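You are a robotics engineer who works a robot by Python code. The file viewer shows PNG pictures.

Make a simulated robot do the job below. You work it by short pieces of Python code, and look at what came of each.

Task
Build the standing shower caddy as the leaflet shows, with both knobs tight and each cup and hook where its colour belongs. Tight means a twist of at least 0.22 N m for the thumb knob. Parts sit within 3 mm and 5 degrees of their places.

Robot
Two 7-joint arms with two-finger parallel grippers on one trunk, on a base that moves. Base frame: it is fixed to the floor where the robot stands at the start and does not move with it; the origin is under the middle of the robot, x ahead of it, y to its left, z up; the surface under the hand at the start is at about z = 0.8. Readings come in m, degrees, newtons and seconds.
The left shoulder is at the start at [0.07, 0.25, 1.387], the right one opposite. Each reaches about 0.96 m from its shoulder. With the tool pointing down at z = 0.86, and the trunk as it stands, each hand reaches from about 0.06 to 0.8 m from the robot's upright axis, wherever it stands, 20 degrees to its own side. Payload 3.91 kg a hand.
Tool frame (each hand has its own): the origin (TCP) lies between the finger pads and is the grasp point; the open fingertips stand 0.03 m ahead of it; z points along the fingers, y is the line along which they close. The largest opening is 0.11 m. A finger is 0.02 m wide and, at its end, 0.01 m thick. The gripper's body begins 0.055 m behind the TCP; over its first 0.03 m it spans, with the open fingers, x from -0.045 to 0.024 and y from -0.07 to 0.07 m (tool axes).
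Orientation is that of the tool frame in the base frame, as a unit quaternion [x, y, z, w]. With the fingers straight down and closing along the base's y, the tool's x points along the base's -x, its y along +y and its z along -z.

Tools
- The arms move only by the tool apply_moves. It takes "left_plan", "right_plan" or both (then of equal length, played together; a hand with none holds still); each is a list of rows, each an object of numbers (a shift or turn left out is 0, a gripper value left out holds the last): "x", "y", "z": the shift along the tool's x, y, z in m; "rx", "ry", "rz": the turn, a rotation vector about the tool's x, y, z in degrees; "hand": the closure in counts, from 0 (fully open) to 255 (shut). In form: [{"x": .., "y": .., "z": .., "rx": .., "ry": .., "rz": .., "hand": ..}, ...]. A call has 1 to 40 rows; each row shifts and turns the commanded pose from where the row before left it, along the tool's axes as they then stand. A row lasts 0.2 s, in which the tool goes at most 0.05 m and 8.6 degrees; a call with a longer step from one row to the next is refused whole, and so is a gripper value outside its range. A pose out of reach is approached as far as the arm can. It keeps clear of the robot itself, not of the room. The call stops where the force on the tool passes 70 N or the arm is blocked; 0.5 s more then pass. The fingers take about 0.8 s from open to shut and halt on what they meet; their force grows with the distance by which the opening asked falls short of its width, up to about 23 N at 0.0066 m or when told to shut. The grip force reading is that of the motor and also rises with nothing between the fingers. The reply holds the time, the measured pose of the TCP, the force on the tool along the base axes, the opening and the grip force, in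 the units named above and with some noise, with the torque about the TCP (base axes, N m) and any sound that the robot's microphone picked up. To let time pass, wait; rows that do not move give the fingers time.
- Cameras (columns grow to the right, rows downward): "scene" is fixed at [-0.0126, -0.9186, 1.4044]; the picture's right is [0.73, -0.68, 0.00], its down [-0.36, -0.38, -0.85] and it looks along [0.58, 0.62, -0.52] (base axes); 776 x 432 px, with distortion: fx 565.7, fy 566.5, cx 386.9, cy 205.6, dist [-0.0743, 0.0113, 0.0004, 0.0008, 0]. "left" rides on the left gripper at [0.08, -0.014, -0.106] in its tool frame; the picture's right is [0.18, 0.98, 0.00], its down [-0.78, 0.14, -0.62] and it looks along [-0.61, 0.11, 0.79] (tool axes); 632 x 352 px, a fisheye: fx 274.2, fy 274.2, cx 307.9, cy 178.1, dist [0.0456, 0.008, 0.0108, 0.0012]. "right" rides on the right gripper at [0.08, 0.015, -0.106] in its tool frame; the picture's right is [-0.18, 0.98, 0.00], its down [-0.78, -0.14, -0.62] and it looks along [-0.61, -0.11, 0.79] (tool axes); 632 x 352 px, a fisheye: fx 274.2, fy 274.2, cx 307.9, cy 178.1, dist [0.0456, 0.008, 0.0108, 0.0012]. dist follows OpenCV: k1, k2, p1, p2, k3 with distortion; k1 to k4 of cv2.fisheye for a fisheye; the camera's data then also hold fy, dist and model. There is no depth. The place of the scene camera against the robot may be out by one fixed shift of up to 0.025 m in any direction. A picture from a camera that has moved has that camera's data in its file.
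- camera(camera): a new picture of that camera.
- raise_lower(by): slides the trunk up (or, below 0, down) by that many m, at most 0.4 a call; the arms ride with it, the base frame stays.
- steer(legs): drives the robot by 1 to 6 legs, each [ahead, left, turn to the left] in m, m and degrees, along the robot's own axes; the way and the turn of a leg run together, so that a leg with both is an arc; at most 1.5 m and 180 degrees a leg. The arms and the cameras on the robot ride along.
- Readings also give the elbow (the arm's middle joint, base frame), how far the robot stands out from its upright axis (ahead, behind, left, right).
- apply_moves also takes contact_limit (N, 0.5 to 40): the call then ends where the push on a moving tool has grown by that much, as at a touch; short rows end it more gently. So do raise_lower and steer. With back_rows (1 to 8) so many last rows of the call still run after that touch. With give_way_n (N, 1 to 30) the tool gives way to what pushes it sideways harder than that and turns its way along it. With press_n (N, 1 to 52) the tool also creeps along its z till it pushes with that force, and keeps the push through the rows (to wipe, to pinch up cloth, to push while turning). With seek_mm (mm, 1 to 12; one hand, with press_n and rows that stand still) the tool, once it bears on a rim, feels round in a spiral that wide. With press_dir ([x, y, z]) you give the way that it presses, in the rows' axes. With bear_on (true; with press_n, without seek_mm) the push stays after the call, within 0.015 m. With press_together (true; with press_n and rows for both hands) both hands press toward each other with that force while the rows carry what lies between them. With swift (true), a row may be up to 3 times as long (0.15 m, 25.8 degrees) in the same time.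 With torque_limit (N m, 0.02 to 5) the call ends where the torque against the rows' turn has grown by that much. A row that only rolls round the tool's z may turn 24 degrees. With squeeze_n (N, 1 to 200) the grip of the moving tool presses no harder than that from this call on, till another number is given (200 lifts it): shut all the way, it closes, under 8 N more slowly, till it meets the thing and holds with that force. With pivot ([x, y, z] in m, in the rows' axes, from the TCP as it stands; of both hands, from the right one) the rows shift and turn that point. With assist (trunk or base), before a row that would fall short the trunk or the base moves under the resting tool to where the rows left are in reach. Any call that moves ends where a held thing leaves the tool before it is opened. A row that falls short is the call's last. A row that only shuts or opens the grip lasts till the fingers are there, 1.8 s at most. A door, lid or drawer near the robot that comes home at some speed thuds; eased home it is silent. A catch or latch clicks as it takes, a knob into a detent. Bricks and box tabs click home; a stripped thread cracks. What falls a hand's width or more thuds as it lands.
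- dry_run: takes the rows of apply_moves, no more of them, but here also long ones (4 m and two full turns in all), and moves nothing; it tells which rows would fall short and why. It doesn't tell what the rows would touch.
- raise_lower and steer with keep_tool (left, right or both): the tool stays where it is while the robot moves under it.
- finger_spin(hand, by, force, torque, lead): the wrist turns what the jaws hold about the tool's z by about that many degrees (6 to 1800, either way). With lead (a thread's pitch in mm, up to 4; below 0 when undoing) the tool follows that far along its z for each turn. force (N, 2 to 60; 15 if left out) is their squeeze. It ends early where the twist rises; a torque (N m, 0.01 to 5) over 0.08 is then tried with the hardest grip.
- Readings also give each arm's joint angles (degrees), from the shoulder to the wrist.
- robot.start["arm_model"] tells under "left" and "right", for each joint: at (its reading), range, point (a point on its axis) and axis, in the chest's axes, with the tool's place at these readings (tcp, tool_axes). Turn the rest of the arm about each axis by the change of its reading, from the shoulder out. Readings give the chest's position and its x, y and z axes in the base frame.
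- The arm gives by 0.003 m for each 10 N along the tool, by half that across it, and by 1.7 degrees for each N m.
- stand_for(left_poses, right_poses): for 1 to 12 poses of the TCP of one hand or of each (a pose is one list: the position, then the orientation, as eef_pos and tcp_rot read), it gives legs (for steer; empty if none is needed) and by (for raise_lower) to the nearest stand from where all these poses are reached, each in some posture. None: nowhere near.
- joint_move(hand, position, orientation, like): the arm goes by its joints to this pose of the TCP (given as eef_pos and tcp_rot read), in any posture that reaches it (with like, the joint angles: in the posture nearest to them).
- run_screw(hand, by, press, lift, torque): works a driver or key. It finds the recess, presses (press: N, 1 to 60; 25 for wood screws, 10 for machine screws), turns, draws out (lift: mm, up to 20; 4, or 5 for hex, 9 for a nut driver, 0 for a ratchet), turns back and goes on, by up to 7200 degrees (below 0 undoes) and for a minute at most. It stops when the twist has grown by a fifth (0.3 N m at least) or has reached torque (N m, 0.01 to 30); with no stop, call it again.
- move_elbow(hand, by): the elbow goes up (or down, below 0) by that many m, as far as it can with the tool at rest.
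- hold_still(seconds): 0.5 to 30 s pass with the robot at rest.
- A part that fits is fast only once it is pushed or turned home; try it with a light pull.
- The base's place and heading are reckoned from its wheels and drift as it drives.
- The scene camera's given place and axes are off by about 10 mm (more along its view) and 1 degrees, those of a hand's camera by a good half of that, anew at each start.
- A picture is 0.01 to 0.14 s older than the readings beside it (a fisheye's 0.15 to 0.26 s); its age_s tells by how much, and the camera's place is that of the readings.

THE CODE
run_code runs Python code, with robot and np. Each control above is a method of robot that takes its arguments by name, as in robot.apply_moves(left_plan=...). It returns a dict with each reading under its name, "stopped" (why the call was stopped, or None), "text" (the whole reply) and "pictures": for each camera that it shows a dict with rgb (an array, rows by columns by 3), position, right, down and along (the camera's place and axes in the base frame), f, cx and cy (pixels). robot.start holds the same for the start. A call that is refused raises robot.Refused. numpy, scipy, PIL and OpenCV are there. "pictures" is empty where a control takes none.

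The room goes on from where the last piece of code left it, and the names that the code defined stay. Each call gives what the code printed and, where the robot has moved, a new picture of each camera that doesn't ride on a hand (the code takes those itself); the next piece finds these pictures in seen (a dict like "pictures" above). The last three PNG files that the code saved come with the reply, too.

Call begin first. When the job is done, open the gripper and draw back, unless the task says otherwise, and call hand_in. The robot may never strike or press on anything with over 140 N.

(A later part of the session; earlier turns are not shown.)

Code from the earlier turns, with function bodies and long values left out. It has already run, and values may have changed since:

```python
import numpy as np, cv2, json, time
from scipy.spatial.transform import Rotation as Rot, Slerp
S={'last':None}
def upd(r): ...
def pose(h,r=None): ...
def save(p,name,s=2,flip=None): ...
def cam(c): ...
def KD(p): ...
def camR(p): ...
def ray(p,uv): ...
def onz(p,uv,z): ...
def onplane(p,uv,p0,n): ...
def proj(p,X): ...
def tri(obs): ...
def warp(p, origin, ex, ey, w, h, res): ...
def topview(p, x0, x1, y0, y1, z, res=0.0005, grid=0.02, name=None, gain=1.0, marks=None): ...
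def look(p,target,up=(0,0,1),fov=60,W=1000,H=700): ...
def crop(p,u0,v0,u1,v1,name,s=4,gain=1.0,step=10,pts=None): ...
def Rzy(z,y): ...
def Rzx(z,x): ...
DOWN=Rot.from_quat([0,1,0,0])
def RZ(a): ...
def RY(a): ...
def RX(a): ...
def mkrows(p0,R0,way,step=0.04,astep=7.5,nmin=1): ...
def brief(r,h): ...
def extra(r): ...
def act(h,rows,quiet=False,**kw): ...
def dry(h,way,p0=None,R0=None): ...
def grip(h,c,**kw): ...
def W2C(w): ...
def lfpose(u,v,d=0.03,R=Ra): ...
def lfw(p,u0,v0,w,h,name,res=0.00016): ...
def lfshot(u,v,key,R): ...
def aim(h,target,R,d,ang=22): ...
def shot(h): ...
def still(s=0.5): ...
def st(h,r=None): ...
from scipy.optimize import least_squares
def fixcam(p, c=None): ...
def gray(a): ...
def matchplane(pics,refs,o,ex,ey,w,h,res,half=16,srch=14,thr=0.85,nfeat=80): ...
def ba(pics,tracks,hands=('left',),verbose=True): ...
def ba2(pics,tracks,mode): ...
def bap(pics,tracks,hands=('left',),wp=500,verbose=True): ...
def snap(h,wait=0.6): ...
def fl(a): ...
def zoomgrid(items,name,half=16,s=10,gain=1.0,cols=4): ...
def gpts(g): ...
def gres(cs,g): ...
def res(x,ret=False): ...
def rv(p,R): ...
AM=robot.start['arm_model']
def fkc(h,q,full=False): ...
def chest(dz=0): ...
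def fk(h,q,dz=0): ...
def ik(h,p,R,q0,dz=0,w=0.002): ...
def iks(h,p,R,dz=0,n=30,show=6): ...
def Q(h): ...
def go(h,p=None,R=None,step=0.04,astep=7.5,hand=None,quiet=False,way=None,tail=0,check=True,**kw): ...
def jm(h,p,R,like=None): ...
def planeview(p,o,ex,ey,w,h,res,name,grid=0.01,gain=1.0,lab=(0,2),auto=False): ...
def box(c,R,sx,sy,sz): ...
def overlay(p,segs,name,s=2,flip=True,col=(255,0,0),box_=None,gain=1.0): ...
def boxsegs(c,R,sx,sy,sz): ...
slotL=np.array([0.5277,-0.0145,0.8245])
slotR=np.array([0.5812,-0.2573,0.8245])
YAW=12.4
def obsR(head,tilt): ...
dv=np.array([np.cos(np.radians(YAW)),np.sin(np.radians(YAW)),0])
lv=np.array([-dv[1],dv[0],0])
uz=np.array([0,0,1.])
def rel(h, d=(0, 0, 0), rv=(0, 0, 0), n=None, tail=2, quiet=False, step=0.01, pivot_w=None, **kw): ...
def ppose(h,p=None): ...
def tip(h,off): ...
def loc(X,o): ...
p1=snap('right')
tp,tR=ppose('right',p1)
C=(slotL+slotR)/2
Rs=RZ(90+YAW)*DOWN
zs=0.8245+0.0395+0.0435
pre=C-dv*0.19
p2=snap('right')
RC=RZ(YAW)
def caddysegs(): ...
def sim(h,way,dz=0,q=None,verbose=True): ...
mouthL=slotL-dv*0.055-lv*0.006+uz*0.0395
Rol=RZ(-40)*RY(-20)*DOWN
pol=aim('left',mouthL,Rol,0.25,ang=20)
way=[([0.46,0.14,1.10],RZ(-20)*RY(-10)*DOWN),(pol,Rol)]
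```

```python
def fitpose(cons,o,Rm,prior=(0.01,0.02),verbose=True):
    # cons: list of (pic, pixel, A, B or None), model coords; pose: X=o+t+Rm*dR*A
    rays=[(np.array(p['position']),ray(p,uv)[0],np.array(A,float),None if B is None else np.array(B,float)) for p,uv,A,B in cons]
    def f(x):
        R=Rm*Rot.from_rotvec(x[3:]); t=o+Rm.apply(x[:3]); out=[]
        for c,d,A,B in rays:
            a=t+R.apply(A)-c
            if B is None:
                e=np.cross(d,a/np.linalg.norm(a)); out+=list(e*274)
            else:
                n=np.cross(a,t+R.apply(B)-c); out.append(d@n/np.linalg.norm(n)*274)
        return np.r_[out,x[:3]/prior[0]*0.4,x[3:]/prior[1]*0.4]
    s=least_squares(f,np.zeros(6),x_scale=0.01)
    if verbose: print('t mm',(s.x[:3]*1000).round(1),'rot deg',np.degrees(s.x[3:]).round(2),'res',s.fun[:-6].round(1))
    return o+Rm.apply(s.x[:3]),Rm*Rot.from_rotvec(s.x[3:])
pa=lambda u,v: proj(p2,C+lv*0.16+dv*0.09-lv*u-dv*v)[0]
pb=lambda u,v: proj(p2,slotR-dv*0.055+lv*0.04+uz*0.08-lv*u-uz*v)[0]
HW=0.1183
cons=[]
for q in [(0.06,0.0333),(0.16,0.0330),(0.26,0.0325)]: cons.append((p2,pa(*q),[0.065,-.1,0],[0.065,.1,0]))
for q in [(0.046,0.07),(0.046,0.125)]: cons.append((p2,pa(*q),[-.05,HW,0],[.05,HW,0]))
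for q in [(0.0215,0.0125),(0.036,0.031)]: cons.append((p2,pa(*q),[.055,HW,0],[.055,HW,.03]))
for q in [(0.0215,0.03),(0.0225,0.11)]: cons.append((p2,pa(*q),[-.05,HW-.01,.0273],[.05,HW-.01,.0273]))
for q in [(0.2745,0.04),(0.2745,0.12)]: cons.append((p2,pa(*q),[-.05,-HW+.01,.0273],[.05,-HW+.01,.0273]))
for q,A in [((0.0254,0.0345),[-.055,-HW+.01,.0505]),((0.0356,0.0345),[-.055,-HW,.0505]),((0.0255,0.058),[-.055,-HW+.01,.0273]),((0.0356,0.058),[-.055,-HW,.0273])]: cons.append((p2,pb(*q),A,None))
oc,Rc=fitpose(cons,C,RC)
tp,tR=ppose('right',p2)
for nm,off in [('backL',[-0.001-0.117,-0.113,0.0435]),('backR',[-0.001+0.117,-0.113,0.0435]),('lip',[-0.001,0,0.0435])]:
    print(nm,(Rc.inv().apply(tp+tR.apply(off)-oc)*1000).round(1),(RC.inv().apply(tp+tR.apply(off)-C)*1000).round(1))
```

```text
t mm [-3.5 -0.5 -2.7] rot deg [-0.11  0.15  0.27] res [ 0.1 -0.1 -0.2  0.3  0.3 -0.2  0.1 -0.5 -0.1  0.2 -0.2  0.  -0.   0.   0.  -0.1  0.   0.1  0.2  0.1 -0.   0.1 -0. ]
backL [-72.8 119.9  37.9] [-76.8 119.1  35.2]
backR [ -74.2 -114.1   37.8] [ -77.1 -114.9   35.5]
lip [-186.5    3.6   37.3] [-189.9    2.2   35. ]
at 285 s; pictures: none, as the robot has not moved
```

```python
from scipy.ndimage import map_coordinates
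def snapedges(p,segs,o,Rm,rng=3.0,n=6,minG=2.0):
    img=cv2.GaussianBlur(np.asarray(p['rgb']).astype(np.float32),(0,0),0.7); cons=[]
    for sg in segs:
        A,B=np.array(sg[0],float),np.array(sg[1],float)
        for t in (np.arange(n)+0.5)/n:
            X=o+Rm.apply(A+(B-A)*t); uv=proj(p,[X,X+Rm.apply(B-A)*0.01]); tg=uv[1]-uv[0]; tg/=np.linalg.norm(tg); nr=np.array([-tg[1],tg[0]])
            if not(3<uv[0][0]<628 and 3<uv[0][1]<348): continue
            s=np.arange(-rng-0.5,rng+0.51,0.25); prof=0
            for a in (-1.5,0,1.5):
                pts=uv[0]+s[:,None]*nr+a*tg
                prof=prof+np.stack([map_coordinates(img[...,c],[pts[:,1],pts[:,0]],order=1,mode='nearest') for c in range(3)],1)/3
            g=np.linalg.norm(prof[4:]-prof[:-4],axis=1); ss=s[2:-2]; k=int(np.argmax(g))
            if k in(0,len(g)-1) or g[k]<minG: continue
            d=0.5*(g[k-1]-g[k+1])/(g[k-1]-2*g[k]+g[k+1]-1e-9)
            cons.append((p,uv[0]+nr*(ss[k]+0.25*d),A,B))
    return cons
def fitpose(cons,o,Rm,prior=(0.01,0.02),verbose=True):
    rays=[(np.array(p['position']),ray(p,uv)[0],np.array(A,float),None if B is None else np.array(B,float)) for p,uv,A,B in cons]
    def f(x):
        R=Rm*Rot.from_rotvec(x[3:]); t=o+Rm.apply(x[:3]); out=[]
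        for c,d,A,B in rays:
            a=t+R.apply(A)-c
            if B is None: out+=list(np.cross(d,a/np.linalg.norm(a))*274)
            else:
                n=np.cross(a,t+R.apply(B)-c); out.append(d@n/np.linalg.norm(n)*274)
        return np.r_[out,x[:3]/prior[0]*0.4,x[3:]/prior[1]*0.4]
    s=least_squares(f,np.zeros(6),x_scale=0.01,loss='cauchy',f_scale=0.5)
    if verbose: print('t mm',(s.x[:3]*1000).round(1),'rot deg',np.degrees(s.x[3:]).round(2),'n',len(s.fun)-6,'med',np.median(np.abs(s.fun[:-6])).round(2),'out',(np.abs(s.fun[:-6])>1).sum())
    return o+Rm.apply(s.x[:3]),Rm*Rot.from_rotvec(s.x[3:])
def edgefit(p,segs,o,Rm,name=None,prior=(0.005,0.01),rngs=(4,2,1.5),box_=None,s=2,flip=True,n=6):
    o1,R1=o,Rm
    for i,rg in enumerate(rngs):
        cons=snapedges(p,segs,o1,R1,rg,n); o1,R1=fitpose(cons,o,Rm,prior,verbose=(i==len(rngs)-1))
    if name: overlay(p,[(o1+R1.apply(a),o1+R1.apply(b)) for a,b in segs],name,s=s,flip=flip,box_=box_,gain=1.3)
    return o1,R1
r=rel('right',-lv*0.003+uz*0.0013+dv*0.011,rv=(0,0,0.3),n=3)
p3=snap('right')
segLow=[([0.065,-.1,0],[0.065,.1,0]),([-.01,HW,0],[.05,HW,0]),([.055,HW,0.01],[.055,HW,.026]),([-.01,HW-.01,.0273],[.05,HW-.01,.0273]),([-.05,-HW+.01,.0273],[.03,-HW+.01,.0273]),
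([-.055,-HW+.01,.0505],[-.055,-HW+0.002,.0505]),([-.055,-HW+.01,.0273],[-.055,-HW+0.002,.0273]),([-.055,-HW+.01,.0453],[-.055,-HW+0.002,.0453]),([-.05,-HW+.01,.0505],[.0,-HW+.01,.0505])]
oc3,Rc3=edgefit(p3,segLow,oc,Rc,'a.png',box_=(0,0,260,280),s=4)
def report(p,o,R,dx=-0.001,dz=0.0435):
    tp,tR=ppose('right',p)
    for nm,off in [('backL',[dx-0.117,-0.113,dz]),('backR',[dx+0.117,-0.113,dz]),('lip',[dx,0,dz])]:
        print(nm,(R.inv().apply(tp+tR.apply(off)-o)*1000).round(1))
report(p3,oc3,Rc3)
```

```text
right t 286.5 p [ 0.3809 -0.1763  0.9066] z [ 0.003  0.    -1.   ] y [-0.976 -0.216 -0.003] F [0.3, 0.2, -2.0] T [-0.01, 0.1, 0.01] w 0.0057 gf 22.6 STOP: None
   >> right joints allow a turn about the tool's z of: [220.0, -180.0] | stops so far: 1
t mm [0.6 2.2 2. ] rot deg [ 0.11  0.25 -0.19] n 43 med 0.09 out 0
backL [-61.3 115.9  38.5]
backR [ -61.9 -118.1   38.3]
lip [-174.6   -0.8   37.4]
at 287 s; pictures: scene, a.png
```

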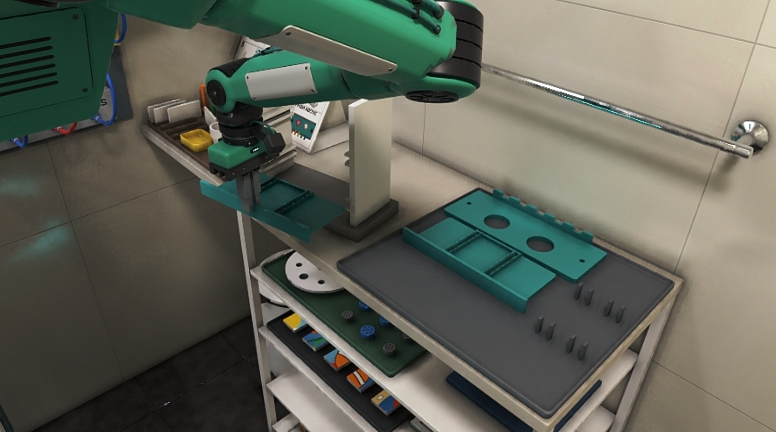

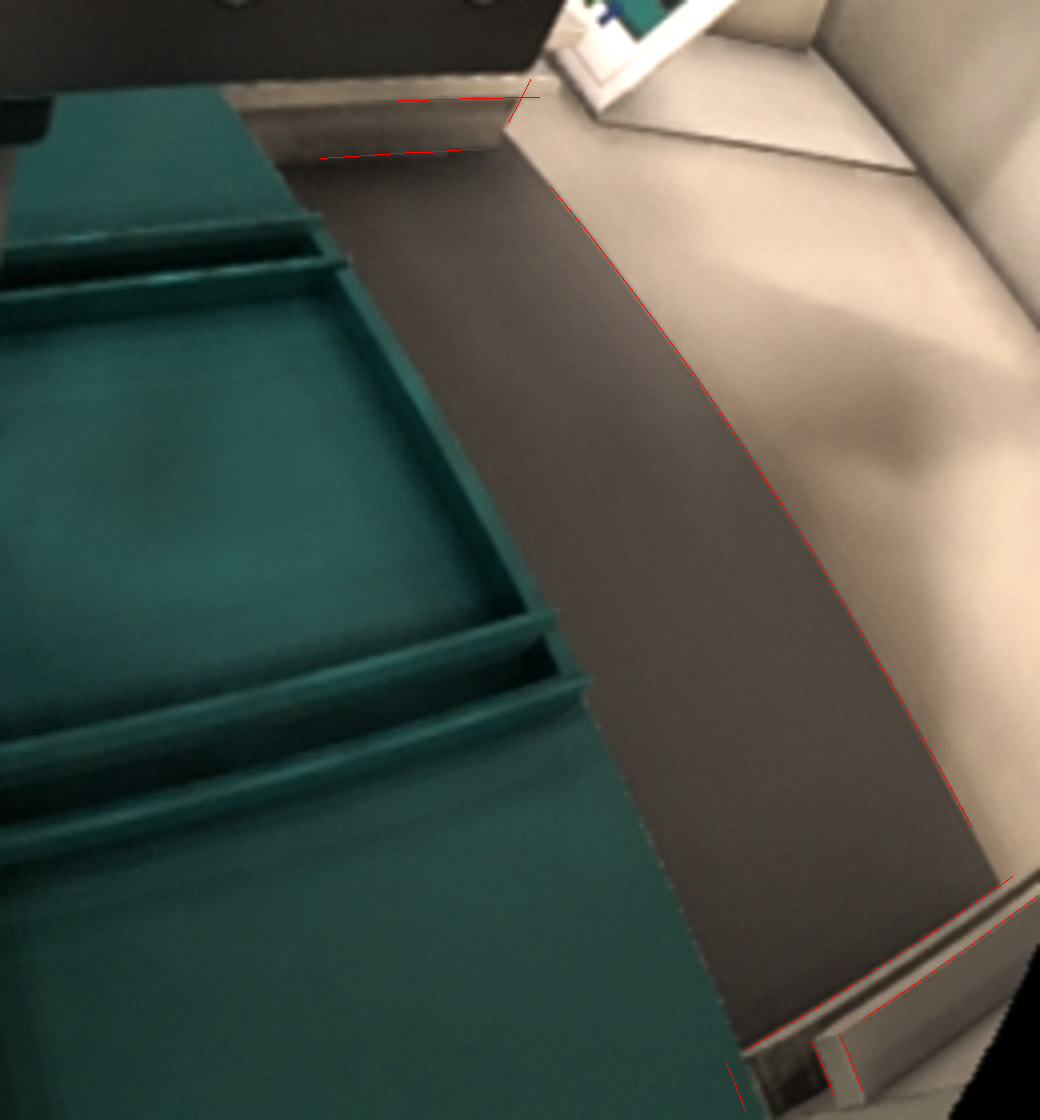

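```python
r=rel('right',lv*0.0006+uz*0.0009,rv=lv*0.3,n=1,quiet=True)
r=rel('right',dv*0.027,step=0.002,tail=0,contact_limit=4)
p3=snap('right'); brief(S['last'],'right')
segLow2=segLow[:5]+segLow[8:]
oc3,Rc3=edgefit(p3,segLow2,oc3,Rc3,'a.png',box_=(0,0,260,280),s=4); report(p3,oc3,Rc3)
```

```text
right t 290.9 p [ 0.4065 -0.1692  0.9071] z [-0.001 -0.002 -1.   ] y [-0.976 -0.216  0.002] F [-0.1, -0.1, -2.4] T [-0.03, 0.09, 0.01] w 0.0057 gf 23.4 STOP: None
   >> right joints allow a turn about the tool's z of: [220.0, -170.0] | stops so far: 1
right t 291.5 p [ 0.4065 -0.1693  0.9071] z [-0.001 -0.002 -1.   ] y [-0.976 -0.216  0.002] F [0.3, -0.3, -2.1] T [-0.04, 0.09, 0.03] w 0.0057 gf 22.5 STOP: None
t mm [ 0.2  1.6 -0.4] rot deg [-0.01 -0.21 -0.  ] n 28 med 0.09 out 0
backL [-37.4 115.1  40. ]
backR [ -37.4 -118.9   40. ]
lip [-150.4   -1.8   39.8]
at 292 s; pictures: scene, a.png
```

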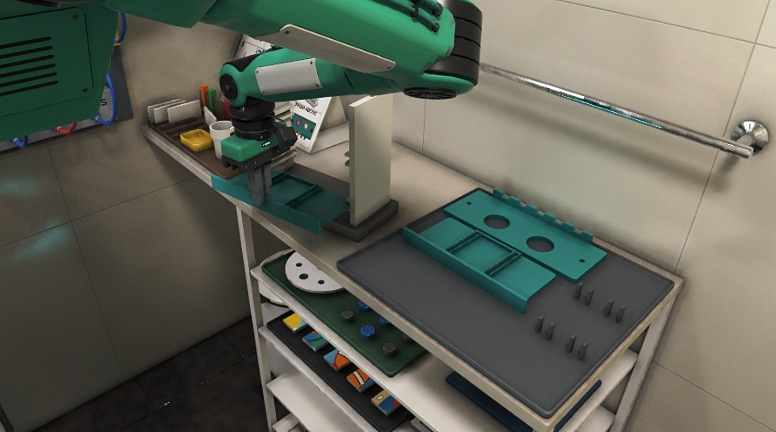

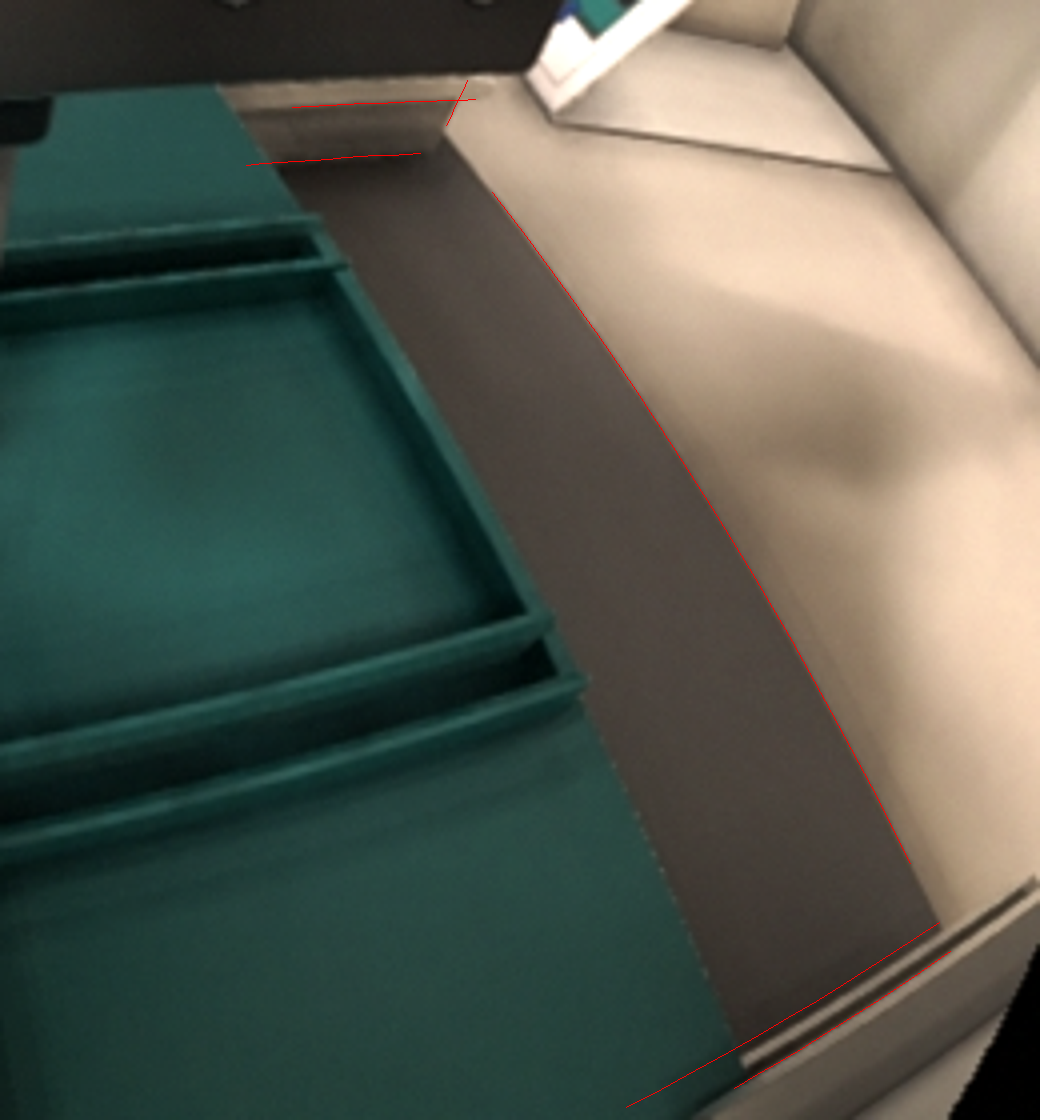

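```python
r=rel('right',dv*0.05+lv*0.0007-uz*0.0003,step=0.004,tail=0,contact_limit=5)
r=still(0.6); brief(r,'right')
if abs(r['right_wrist_force'][0])<3:
    r=rel('right',dv*0.047,step=0.003,tail=0,contact_limit=5)
p3=snap('right'); brief(S['last'],'right'); save(p3,'a.png',2,flip=True)
print(loc(pose('right')[0],oc3))
```

```text
right t 294.5 p [ 0.4552 -0.1575  0.9071] z [-0.001 -0.002 -1.   ] y [-0.976 -0.216  0.002] F [0.9, 0.5, -3.0] T [-0.03, 0.09, -0.01] w 0.0057 gf 22.7 STOP: None
   >> right joints allow a turn about the tool's z of: [210.0, -160.0] | stops so far: 1
right t 295.1 p [ 0.4552 -0.1576  0.9071] z [-0.001 -0.002 -1.   ] y [-0.976 -0.216  0.002] F [-0.3, 0.5, -3.4] T [0.03, 0.09, -0.01] w 0.0057 gf 23.2 STOP: None
right t 298.7 p [ 0.4968 -0.1486  0.9065] z [-0.004 -0.005 -1.   ] y [-0.977 -0.214  0.005] F [-4.5, -1.1, -1.4] T [-0.06, 0.14, -0.01] w 0.0057 gf 22.5 STOP: None
   >> right joints allow a turn about the tool's z of: [220.0, -150.0] | stops so far: 1
right t 299.3 p [ 0.4968 -0.1485  0.9065] z [-0.004 -0.005 -1.   ] y [-0.977 -0.214  0.005] F [-4.6, -0.8, -1.3] T [-0.05, 0.18, 0.0] w 0.0057 gf 23.0 STOP: None
[-56.2511  -3.1605  83.1645]
at 299 s; pictures: scene, a.png
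```

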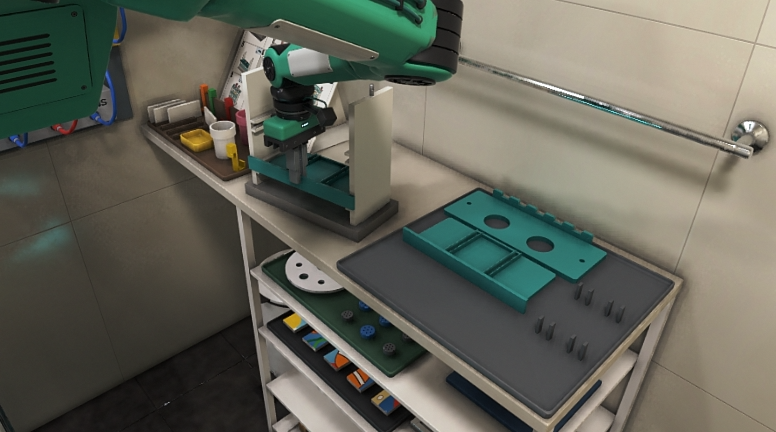

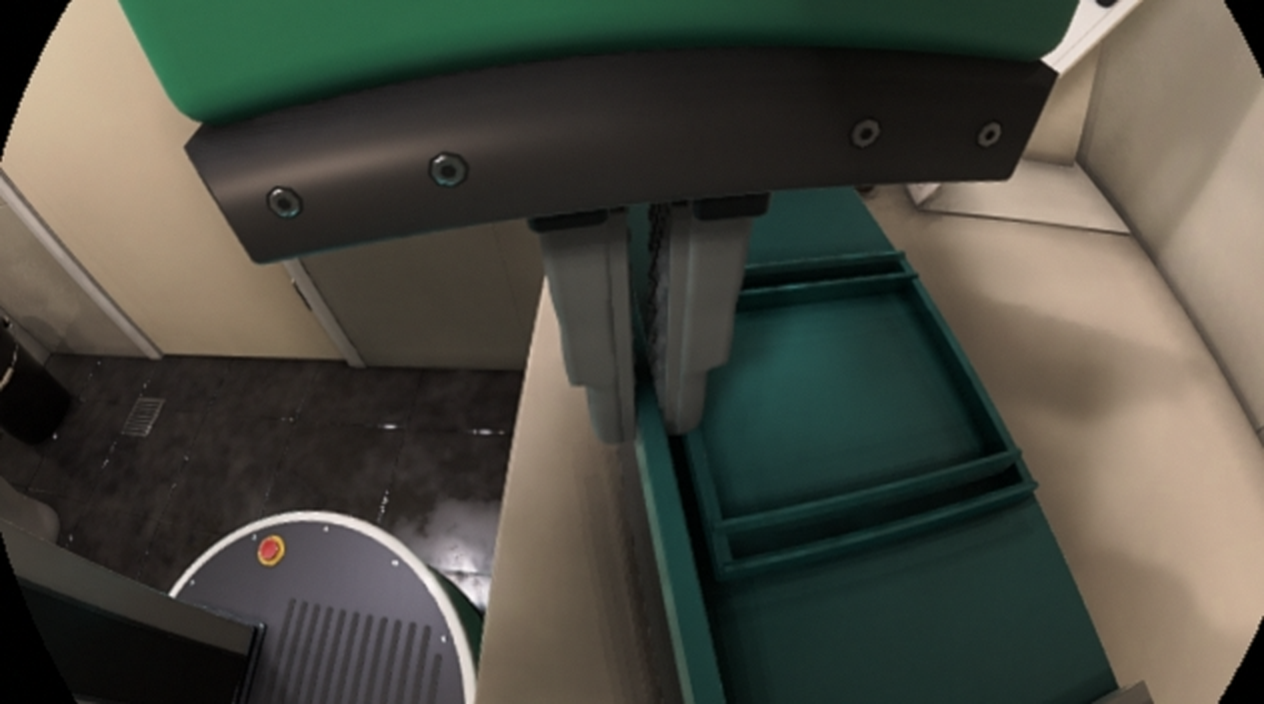

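```python
r=rel('right',-dv*0.0015,n=1)
r=grip('right',W2C(0.016))
r=rel('right',uz*0.03,step=0.01)
r=rel('right',-dv*0.09+uz*0.03,step=0.025)
r=go('right',C-dv*0.14+uz*0.20,RZ(YAW)*DOWN,hand=0); st('right')
p4=snap('right'); save(p4,'a.png',2,flip=True)
planeview(p4,C+lv*0.16+dv*0.08+uz*0.064,-lv,-dv,0.32,0.17,0.00022,'b.png',lab=None,auto=True)
```

```text
right t 300.0 p [ 0.4968 -0.1489  0.9064] z [-0.004 -0.002 -1.   ] y [-0.977 -0.214  0.004] F [-2.2, 0.5, -2.9] T [-0.02, 0.16, -0.02] w 0.0057 gf 23.4 STOP: None
   >> right joints allow a turn about the tool's z of: [220.0, -150.0] | stops so far: 1
right t 301.0 p [ 0.4972 -0.1486  0.9065] z [-0.004 -0.005 -1.   ] y [-0.977 -0.214  0.005] F [-0.6, 0.8, -0.5] T [-0.02, 0.02, 0.01] w 0.0157 gf 0.1 STOP: None
   >> right joints allow a turn about the tool's z of: [220.0, -150.0] | stops so far: 1
right t 302.3 p [ 0.4982 -0.1483  0.9356] z [-0.005 -0.006 -1.   ] y [-0.977 -0.214  0.006] F [-1.1, 0.5, 0.0] T [-0.02, 0.01, -0.02] w 0.0157 gf 0.0 STOP: None
   >> right joints allow a turn about the tool's z of: [220.0, -150.0] | stops so far: 1
right t 303.8 p [ 0.411  -0.1698  0.9675] z [-0.005 -0.006 -1.   ] y [-0.977 -0.214  0.006] F [-0.2, -1.1, 0.1] T [0.01, -0.01, 0.01] w 0.0157 gf 0.0 STOP: None
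   >> right joints allow a turn about the tool's z of: [210.0, -170.0] | stops so far: 1
right t 306.5 p [ 0.4176 -0.1651  1.0258] z [-0.     0.002 -1.   ] y [-0.213  0.977  0.002] F [-0.6, 0.1, -0.3] T [0.04, -0.01, 0.01] w 0.11 gf 0.0 STOP: None
   >> right joints allow a turn about the tool's z of: [110.0, -260.0] | stops so far: 1
  elbow [0.4374, -0.5345, 1.2243] out [0.632, 0.29, 0.637, 0.316] q [66.6, 3.3, -92.8, 99.4, 65.9, -89.7, 84.2]
at 307 s; pictures: scene, a.png, b.png
```

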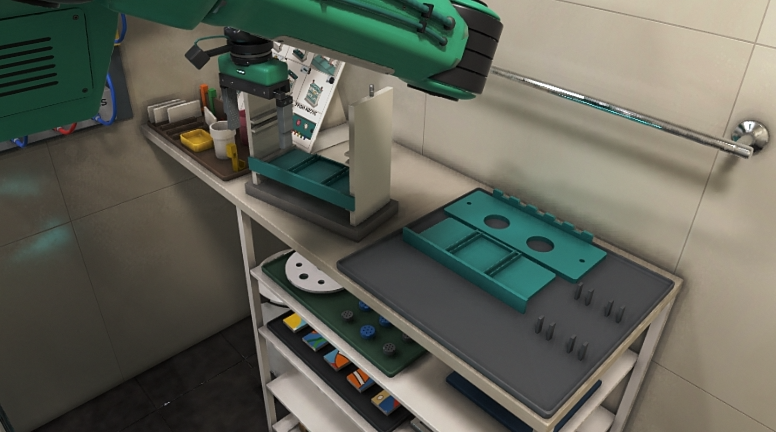

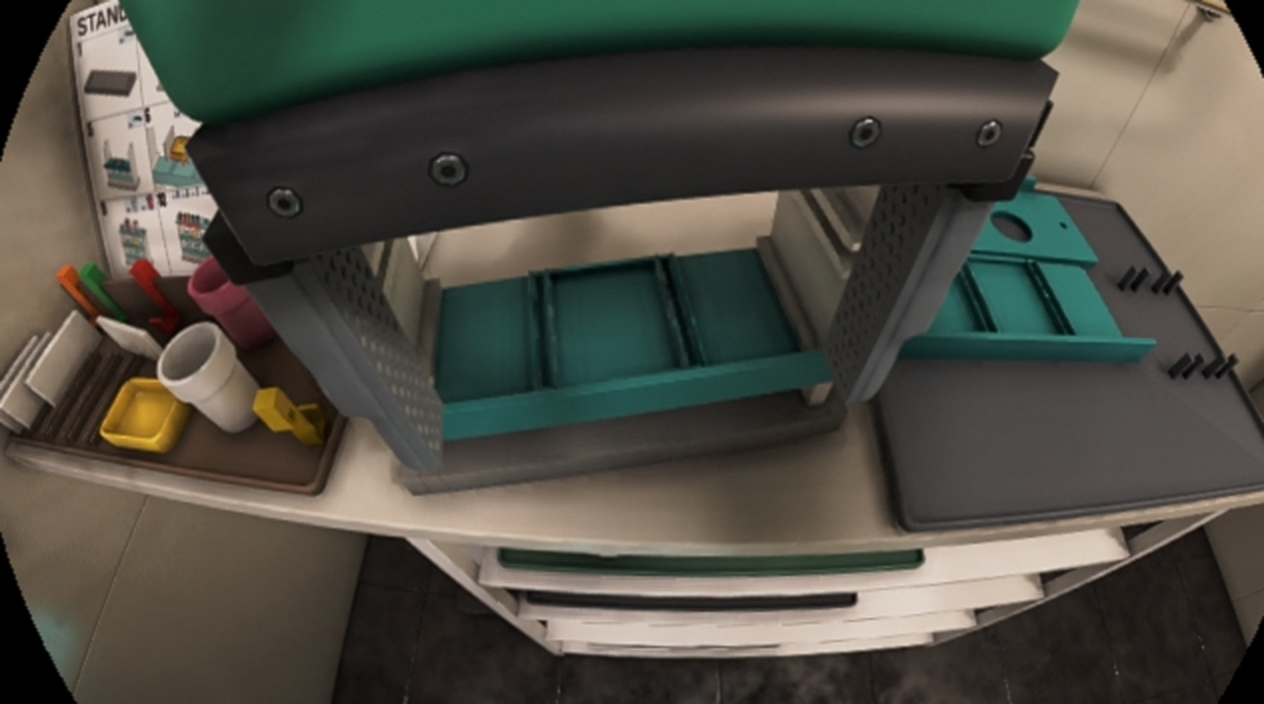

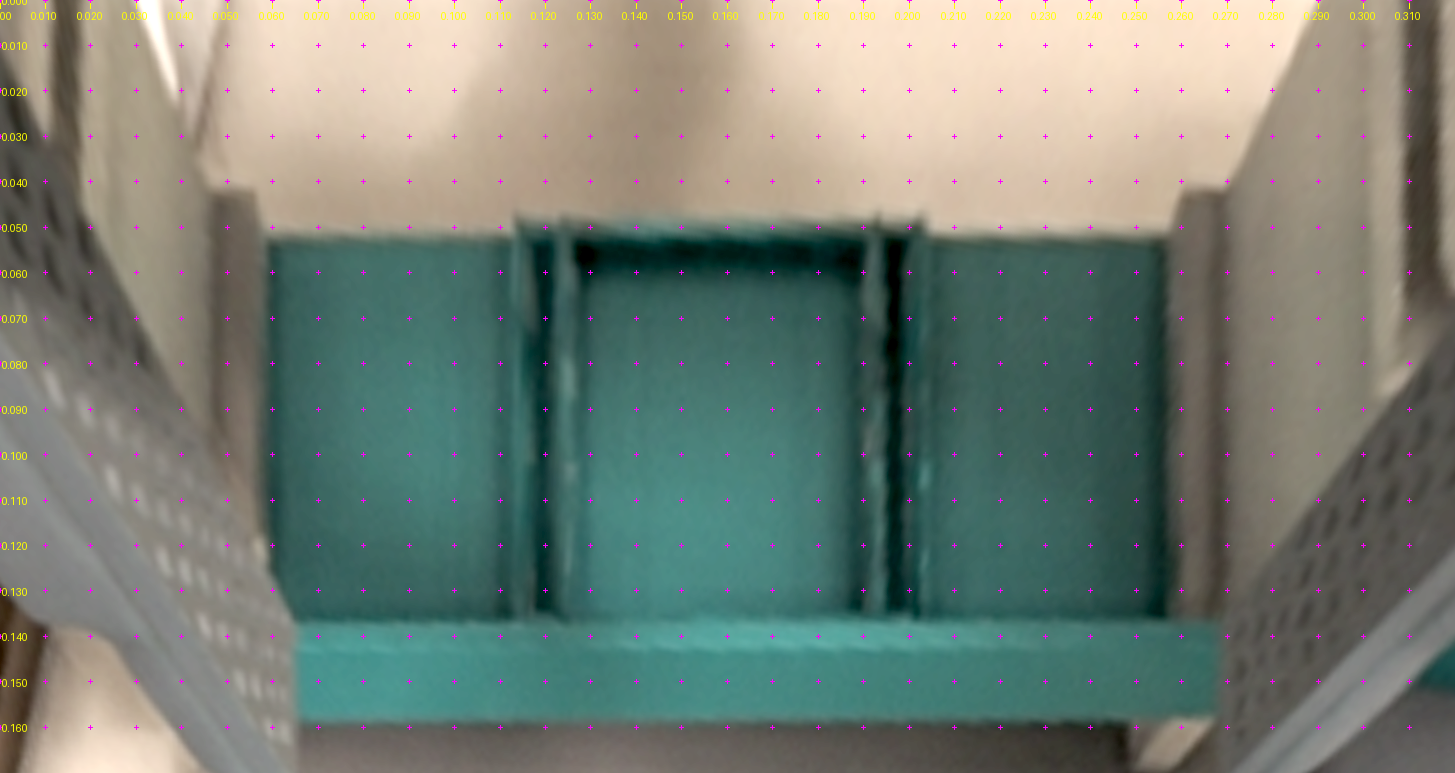

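```python
Rsv=RZ(90+YAW)*RY(-25)*DOWN
def sideview(z):
    return C-lv*0.185-dv*0.046+uz*z
r=go('right',way=[(C-dv*0.19-lv*0.1+uz*0.17,RZ(50)*DOWN),(C-dv*0.16-lv*0.21+uz*0.12,Rsv),(sideview(0.085),Rsv)],step=0.03); st('right')
p5=snap('right'); save(p5,'a.png',2,flip=True); print(loc(p5['position'],C))
planeview(p5,C-lv*0.1303-dv*0.10+uz*0.09,dv,-uz,0.18,0.12,0.00013,'b.png',lab=None,auto=True)
```

```text
right t 311.5 p [ 0.5487 -0.3262  0.9086] z [-0.089  0.417 -0.905] y [-0.977 -0.215 -0.004] F [0.0, 0.1, 0.0] T [-0.01, 0.02, 0.01] w 0.11 gf 0.0 STOP: None
   >> right joints allow a turn about the tool's z of: [220.0, -120.0] | stops so far: 1
  elbow [0.4047, -0.6999, 1.2484] out [0.632, 0.29, 0.636, 0.494] q [68.1, 27.0, -104.7, 85.3, 91.4, -46.1, -49.6]
[ -58.0352 -293.3861  138.7441]
at 312 s; pictures: scene, a.png, b.png
```

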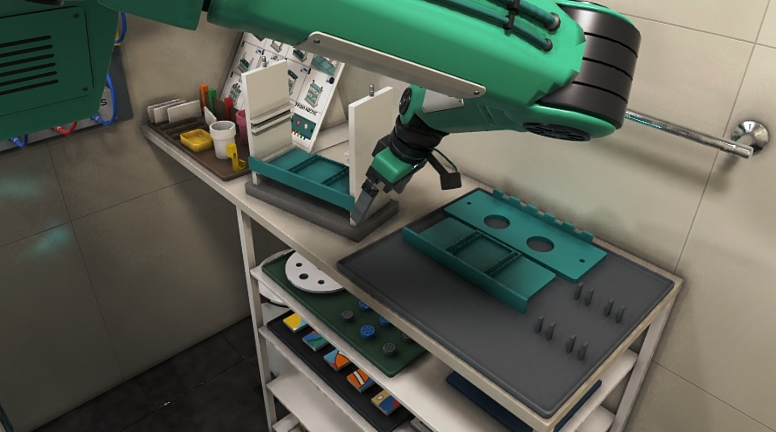

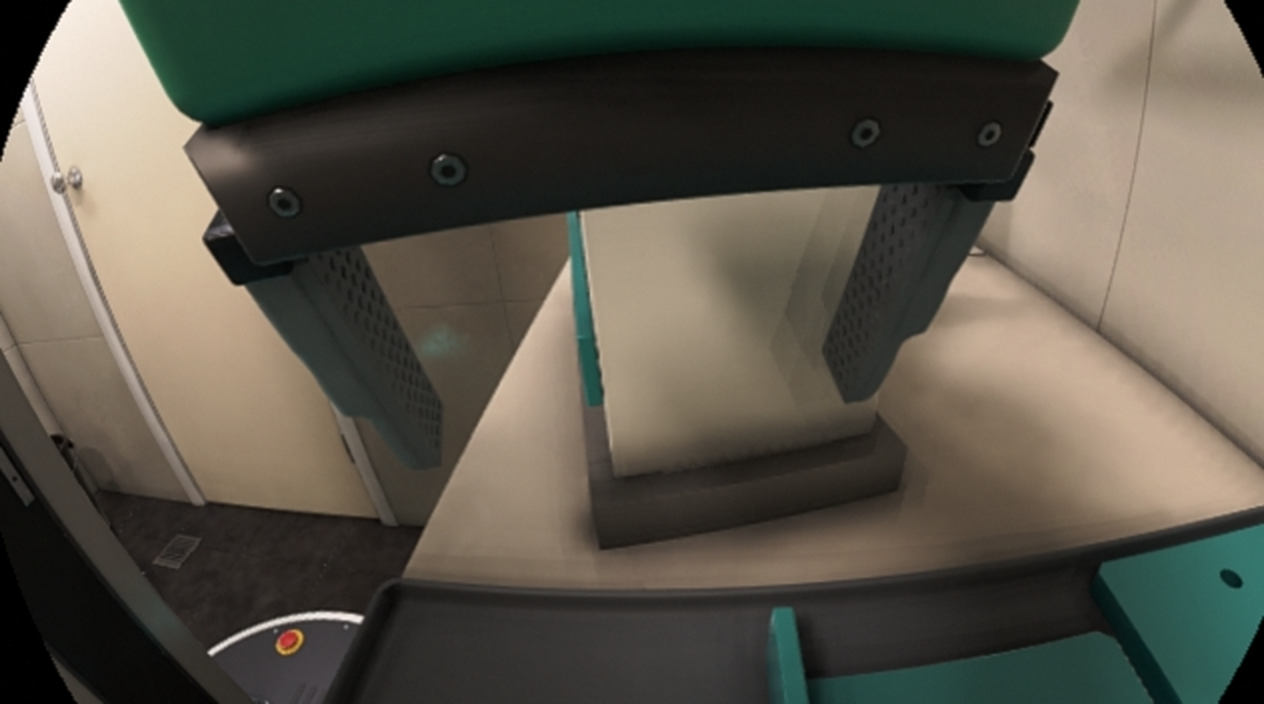

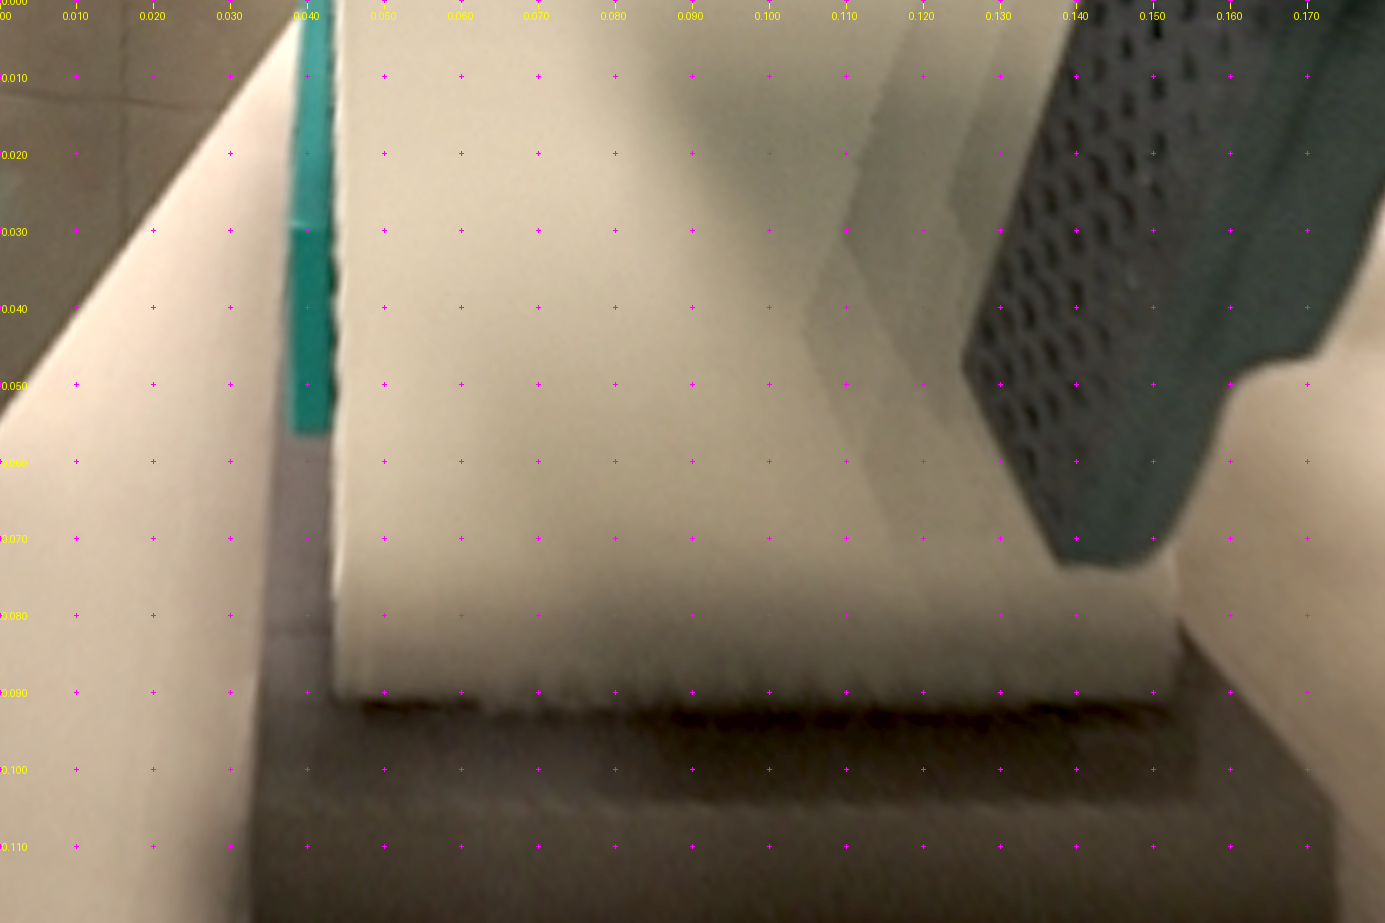

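```python
r=go('right',way=[(C-lv*0.26-dv*0.05+uz*0.12,Rsv),([0.52,-0.52,1.02],RZ(90)*DOWN)],step=0.03); st('right')
R4=RZ(80.3)*DOWN
way=[([0.57,0.28,1.08],RZ(30)*DOWN),([0.558,0.316,0.95],R4)]
q=sim('left',way); dry('left',way)
iks('left',[0.558,0.316,0.86],R4,show=10); print()
iks('left',C+lv*0.042+uz*0.10,RZ(YAW)*DOWN,show=8)
```

```text
right t 314.3 p [ 0.5234 -0.5211  1.0197] z [-0.001  0.001 -1.   ] y [-1.    -0.003  0.001] F [-0.5, 0.7, -0.6] T [-0.01, 0.03, -0.02] w 0.11 gf 0.0 STOP: None
   >> right joints allow a turn about the tool's z of: [200.0, -140.0] | stops so far: 1
  elbow [0.3484, -0.8174, 1.3558] out [0.633, 0.29, 0.636, 0.614] q [84.8, 47.9, -111.1, 108.6, 77.9, -67.5, -26.6]
  q [  31.   55.  -17.   83.   58. -103.   35.] err 0.0 elbow [0.207 0.292 1.198]
  q [ 22.  47. -11.  71.  48. -92.  74.] err 0.0 elbow [0.192 0.259 1.143]
  max elbow y 0.292
every row is in reach
margin 57 [ 51.  59. -82.  59. -94.  58. -99.] elbow [0.246 0.299 1.249]
margin 57 [ 55.  59. -90.  59. -90.  55. -99.] elbow [0.254 0.299 1.261]
margin 54 [ 57.  59. -93.  59.  91. -54.  81.] elbow [0.257 0.299 1.265]
margin 54 [  45.   58.  -71.   59. -100.   61. -100.] elbow [0.235 0.296 1.231]
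margin 53 [  43.   58.  -67.   59. -102.   62. -100.] elbow [0.232 0.295 1.225]
margin 51 [ 58.  59. -96.  59. -87.  53. -99.] elbow [0.26  0.299 1.27 ]
margin 44 [  30.   52.  -40.   59. -117.   71. -103.] elbow [0.212 0.276 1.177]
margin 43 [  30.   52.  -40.   59. -117.   72. -103.] elbow [0.212 0.275 1.176]
margin 43 [  29.   52.  -38.   59. -118.   72. -104.] elbow [0.211 0.273 1.172]
margin 41 [  64.   58. -106.   59.  -82.   50. -100.] elbow [0.272 0.297 1.285]

margin 44 [  64.   38.  -95.   94. -113.   71. -107.] elbow [0.361 0.2   1.243]
margin 39 [  57.   39.  -86.   94. -117.   76. -109.] elbow [0.345 0.2   1.214]
margin 31 [  78.   35. -116.   94. -104.   59. -102.] elbow [0.398 0.183 1.311]
margin 31 [  46.   37.  -71.   94. -124.   84. -114.] elbow [0.315 0.191 1.165]
margin 29 [  80.   35. -118.   94.   77.  -57.   78.] elbow [0.402 0.179 1.319]
margin 25 [ 38.  34. -59.  94.  49. -90.  61.] elbow [0.291 0.174 1.126]
margin 18 [ 29.  28. -44.  94.  40. -97.  54.] elbow [0.26  0.139 1.082]
margin 7 [  15.  -12.    3.   94.  -14. -108.    8.] elbow [ 0.189 -0.118  1.016]
at 314 s; pictures: scene
```

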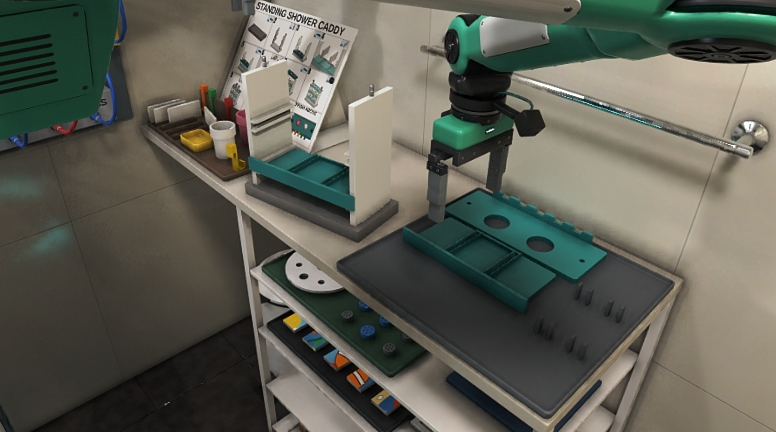

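```python
r=go('left',way=[([0.57,0.28,1.08],RZ(30)*DOWN),([0.558,0.316,0.95],R4)],hand=W2C(0.05),step=0.03); st('left')
pa_=snap('left'); save(pa_,'a.png',2,flip=True)
planeview(pa_,[0.62,0.39,0.847],[0,-1,0],[-1,0,0],0.14,0.11,0.00012,'b.png',lab=(1,0),auto=True)
```

```text
left t 317.4 p [0.5574 0.3164 0.9494] z [-0.    -0.006 -1.   ] y [-0.986  0.165 -0.   ] F [-0.6, 1.2, 0.4] T [-0.01, 0.01, 0.01] w 0.0497 gf 0.0 STOP: None
   >> left joints allow a turn about the tool's z of: [250.0, -160.0] | stops so far: 1
  elbow [0.1862, 0.2919, 1.1812] out [0.615, 0.29, 0.662, 0.613] q [24.8, 55.5, -24.2, 72.7, 59.3, -85.2, 79.3]
at 318 s; pictures: scene, a.png, b.png
```

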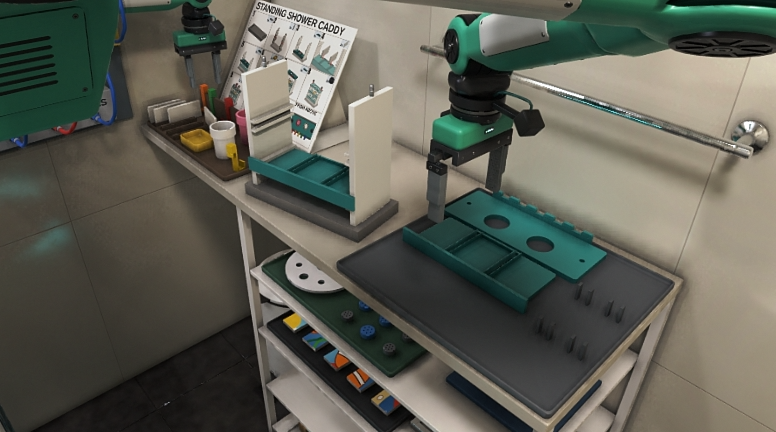

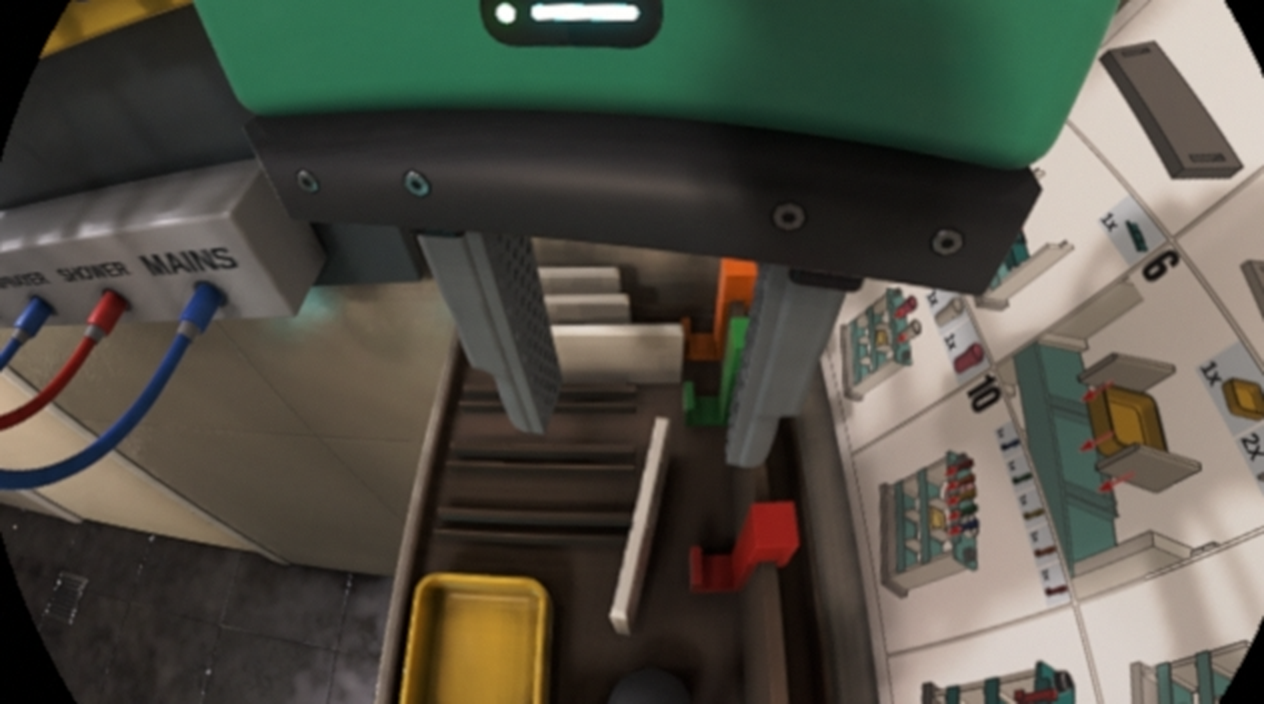

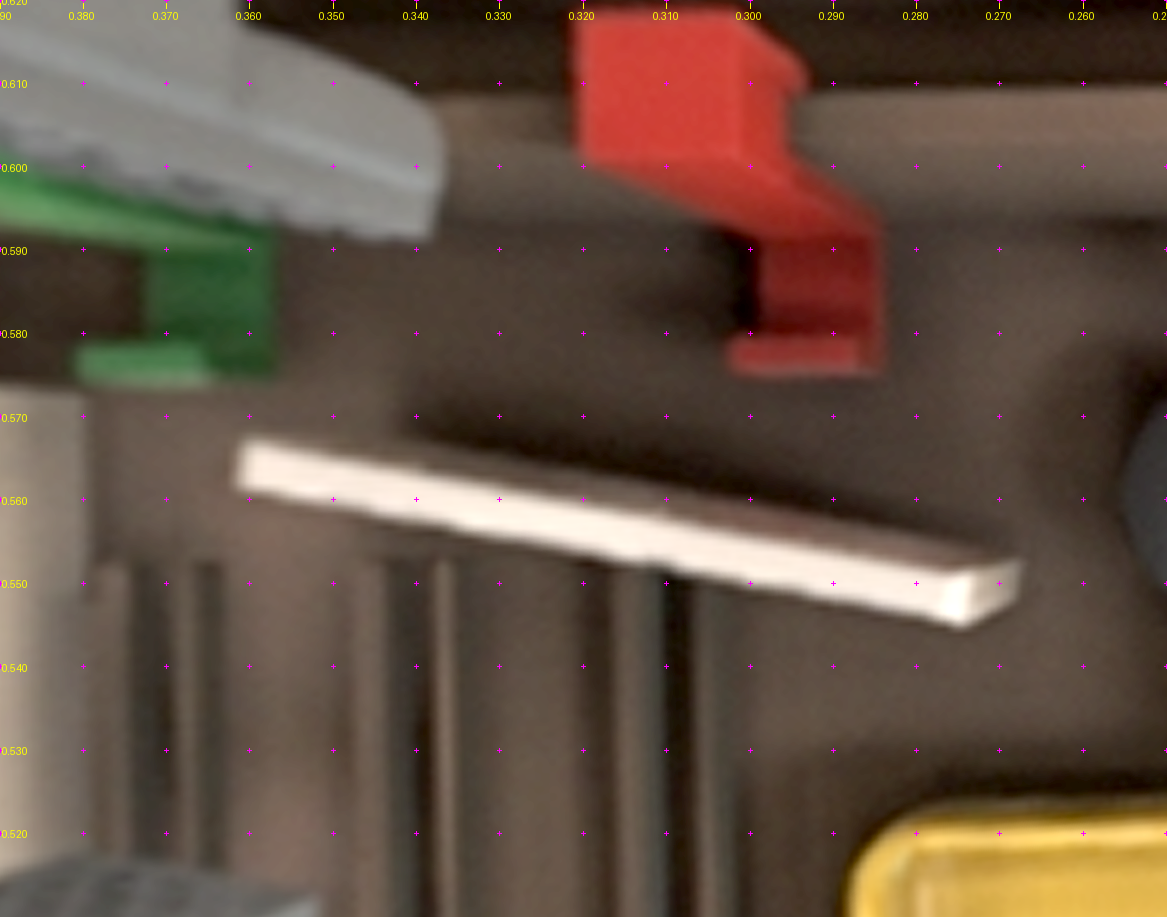

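```python
R4=RZ(79.8)*DOWN
r=go('left',[0.5562,0.3178,0.90],R4,hand=W2C(0.02),step=0.02,tail=2)
r=go('left',[0.5562,0.3178,0.859],R4,step=0.01,contact_limit=3,tail=1)
pb_=snap('left'); save(pb_,'a.png',2,flip=True)
assert not r['stopped']
r=grip('left',255)
r=rel('left',uz*0.09,step=0.02)
pc_=snap('left'); save(pc_,'b.png',2,flip=True)
```

```text
left t 319.2 p [0.5572 0.3182 0.901 ] z [-0.002  0.006 -1.   ] y [-0.984  0.178  0.003] F [-0.4, -0.2, 0.5] T [-0.02, -0.02, 0.0] w 0.0197 gf 0.1 STOP: None
   >> left joints allow a turn about the tool's z of: [250.0, -160.0] | stops so far: 1
left t 321.4 p [0.5553 0.3166 0.8575] z [ 0.003 -0.003 -1.   ] y [-0.984  0.178 -0.003] F [0.4, -0.3, 0.8] T [-0.01, 0.02, -0.01] w 0.0197 gf 0.1 STOP: None
   >> left joints allow a turn about the tool's z of: [250.0, -150.0] | stops so far: 1
left t 322.9 p [0.5554 0.3177 0.8577] z [ 0.001 -0.002 -1.   ] y [-0.984  0.178 -0.002] F [0.0, -1.4, 0.1] T [0.05, 0.03, -0.02] w 0.0049 gf 23.3 STOP: None
   >> left joints allow a turn about the tool's z of: [250.0, -150.0] | stops so far: 1
left t 325.1 p [0.5549 0.318  0.9484] z [ 0.001 -0.002 -1.   ] y [-0.984  0.178 -0.002] F [-0.4, 0.4, -0.5] T [-0.02, 0.04, 0.01] w 0.0049 gf 22.5 STOP: None
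   >> left joints allow a turn about the tool's z of: [250.0, -160.0] | stops so far: 1
at 326 s; pictures: scene, a.png, b.png
```

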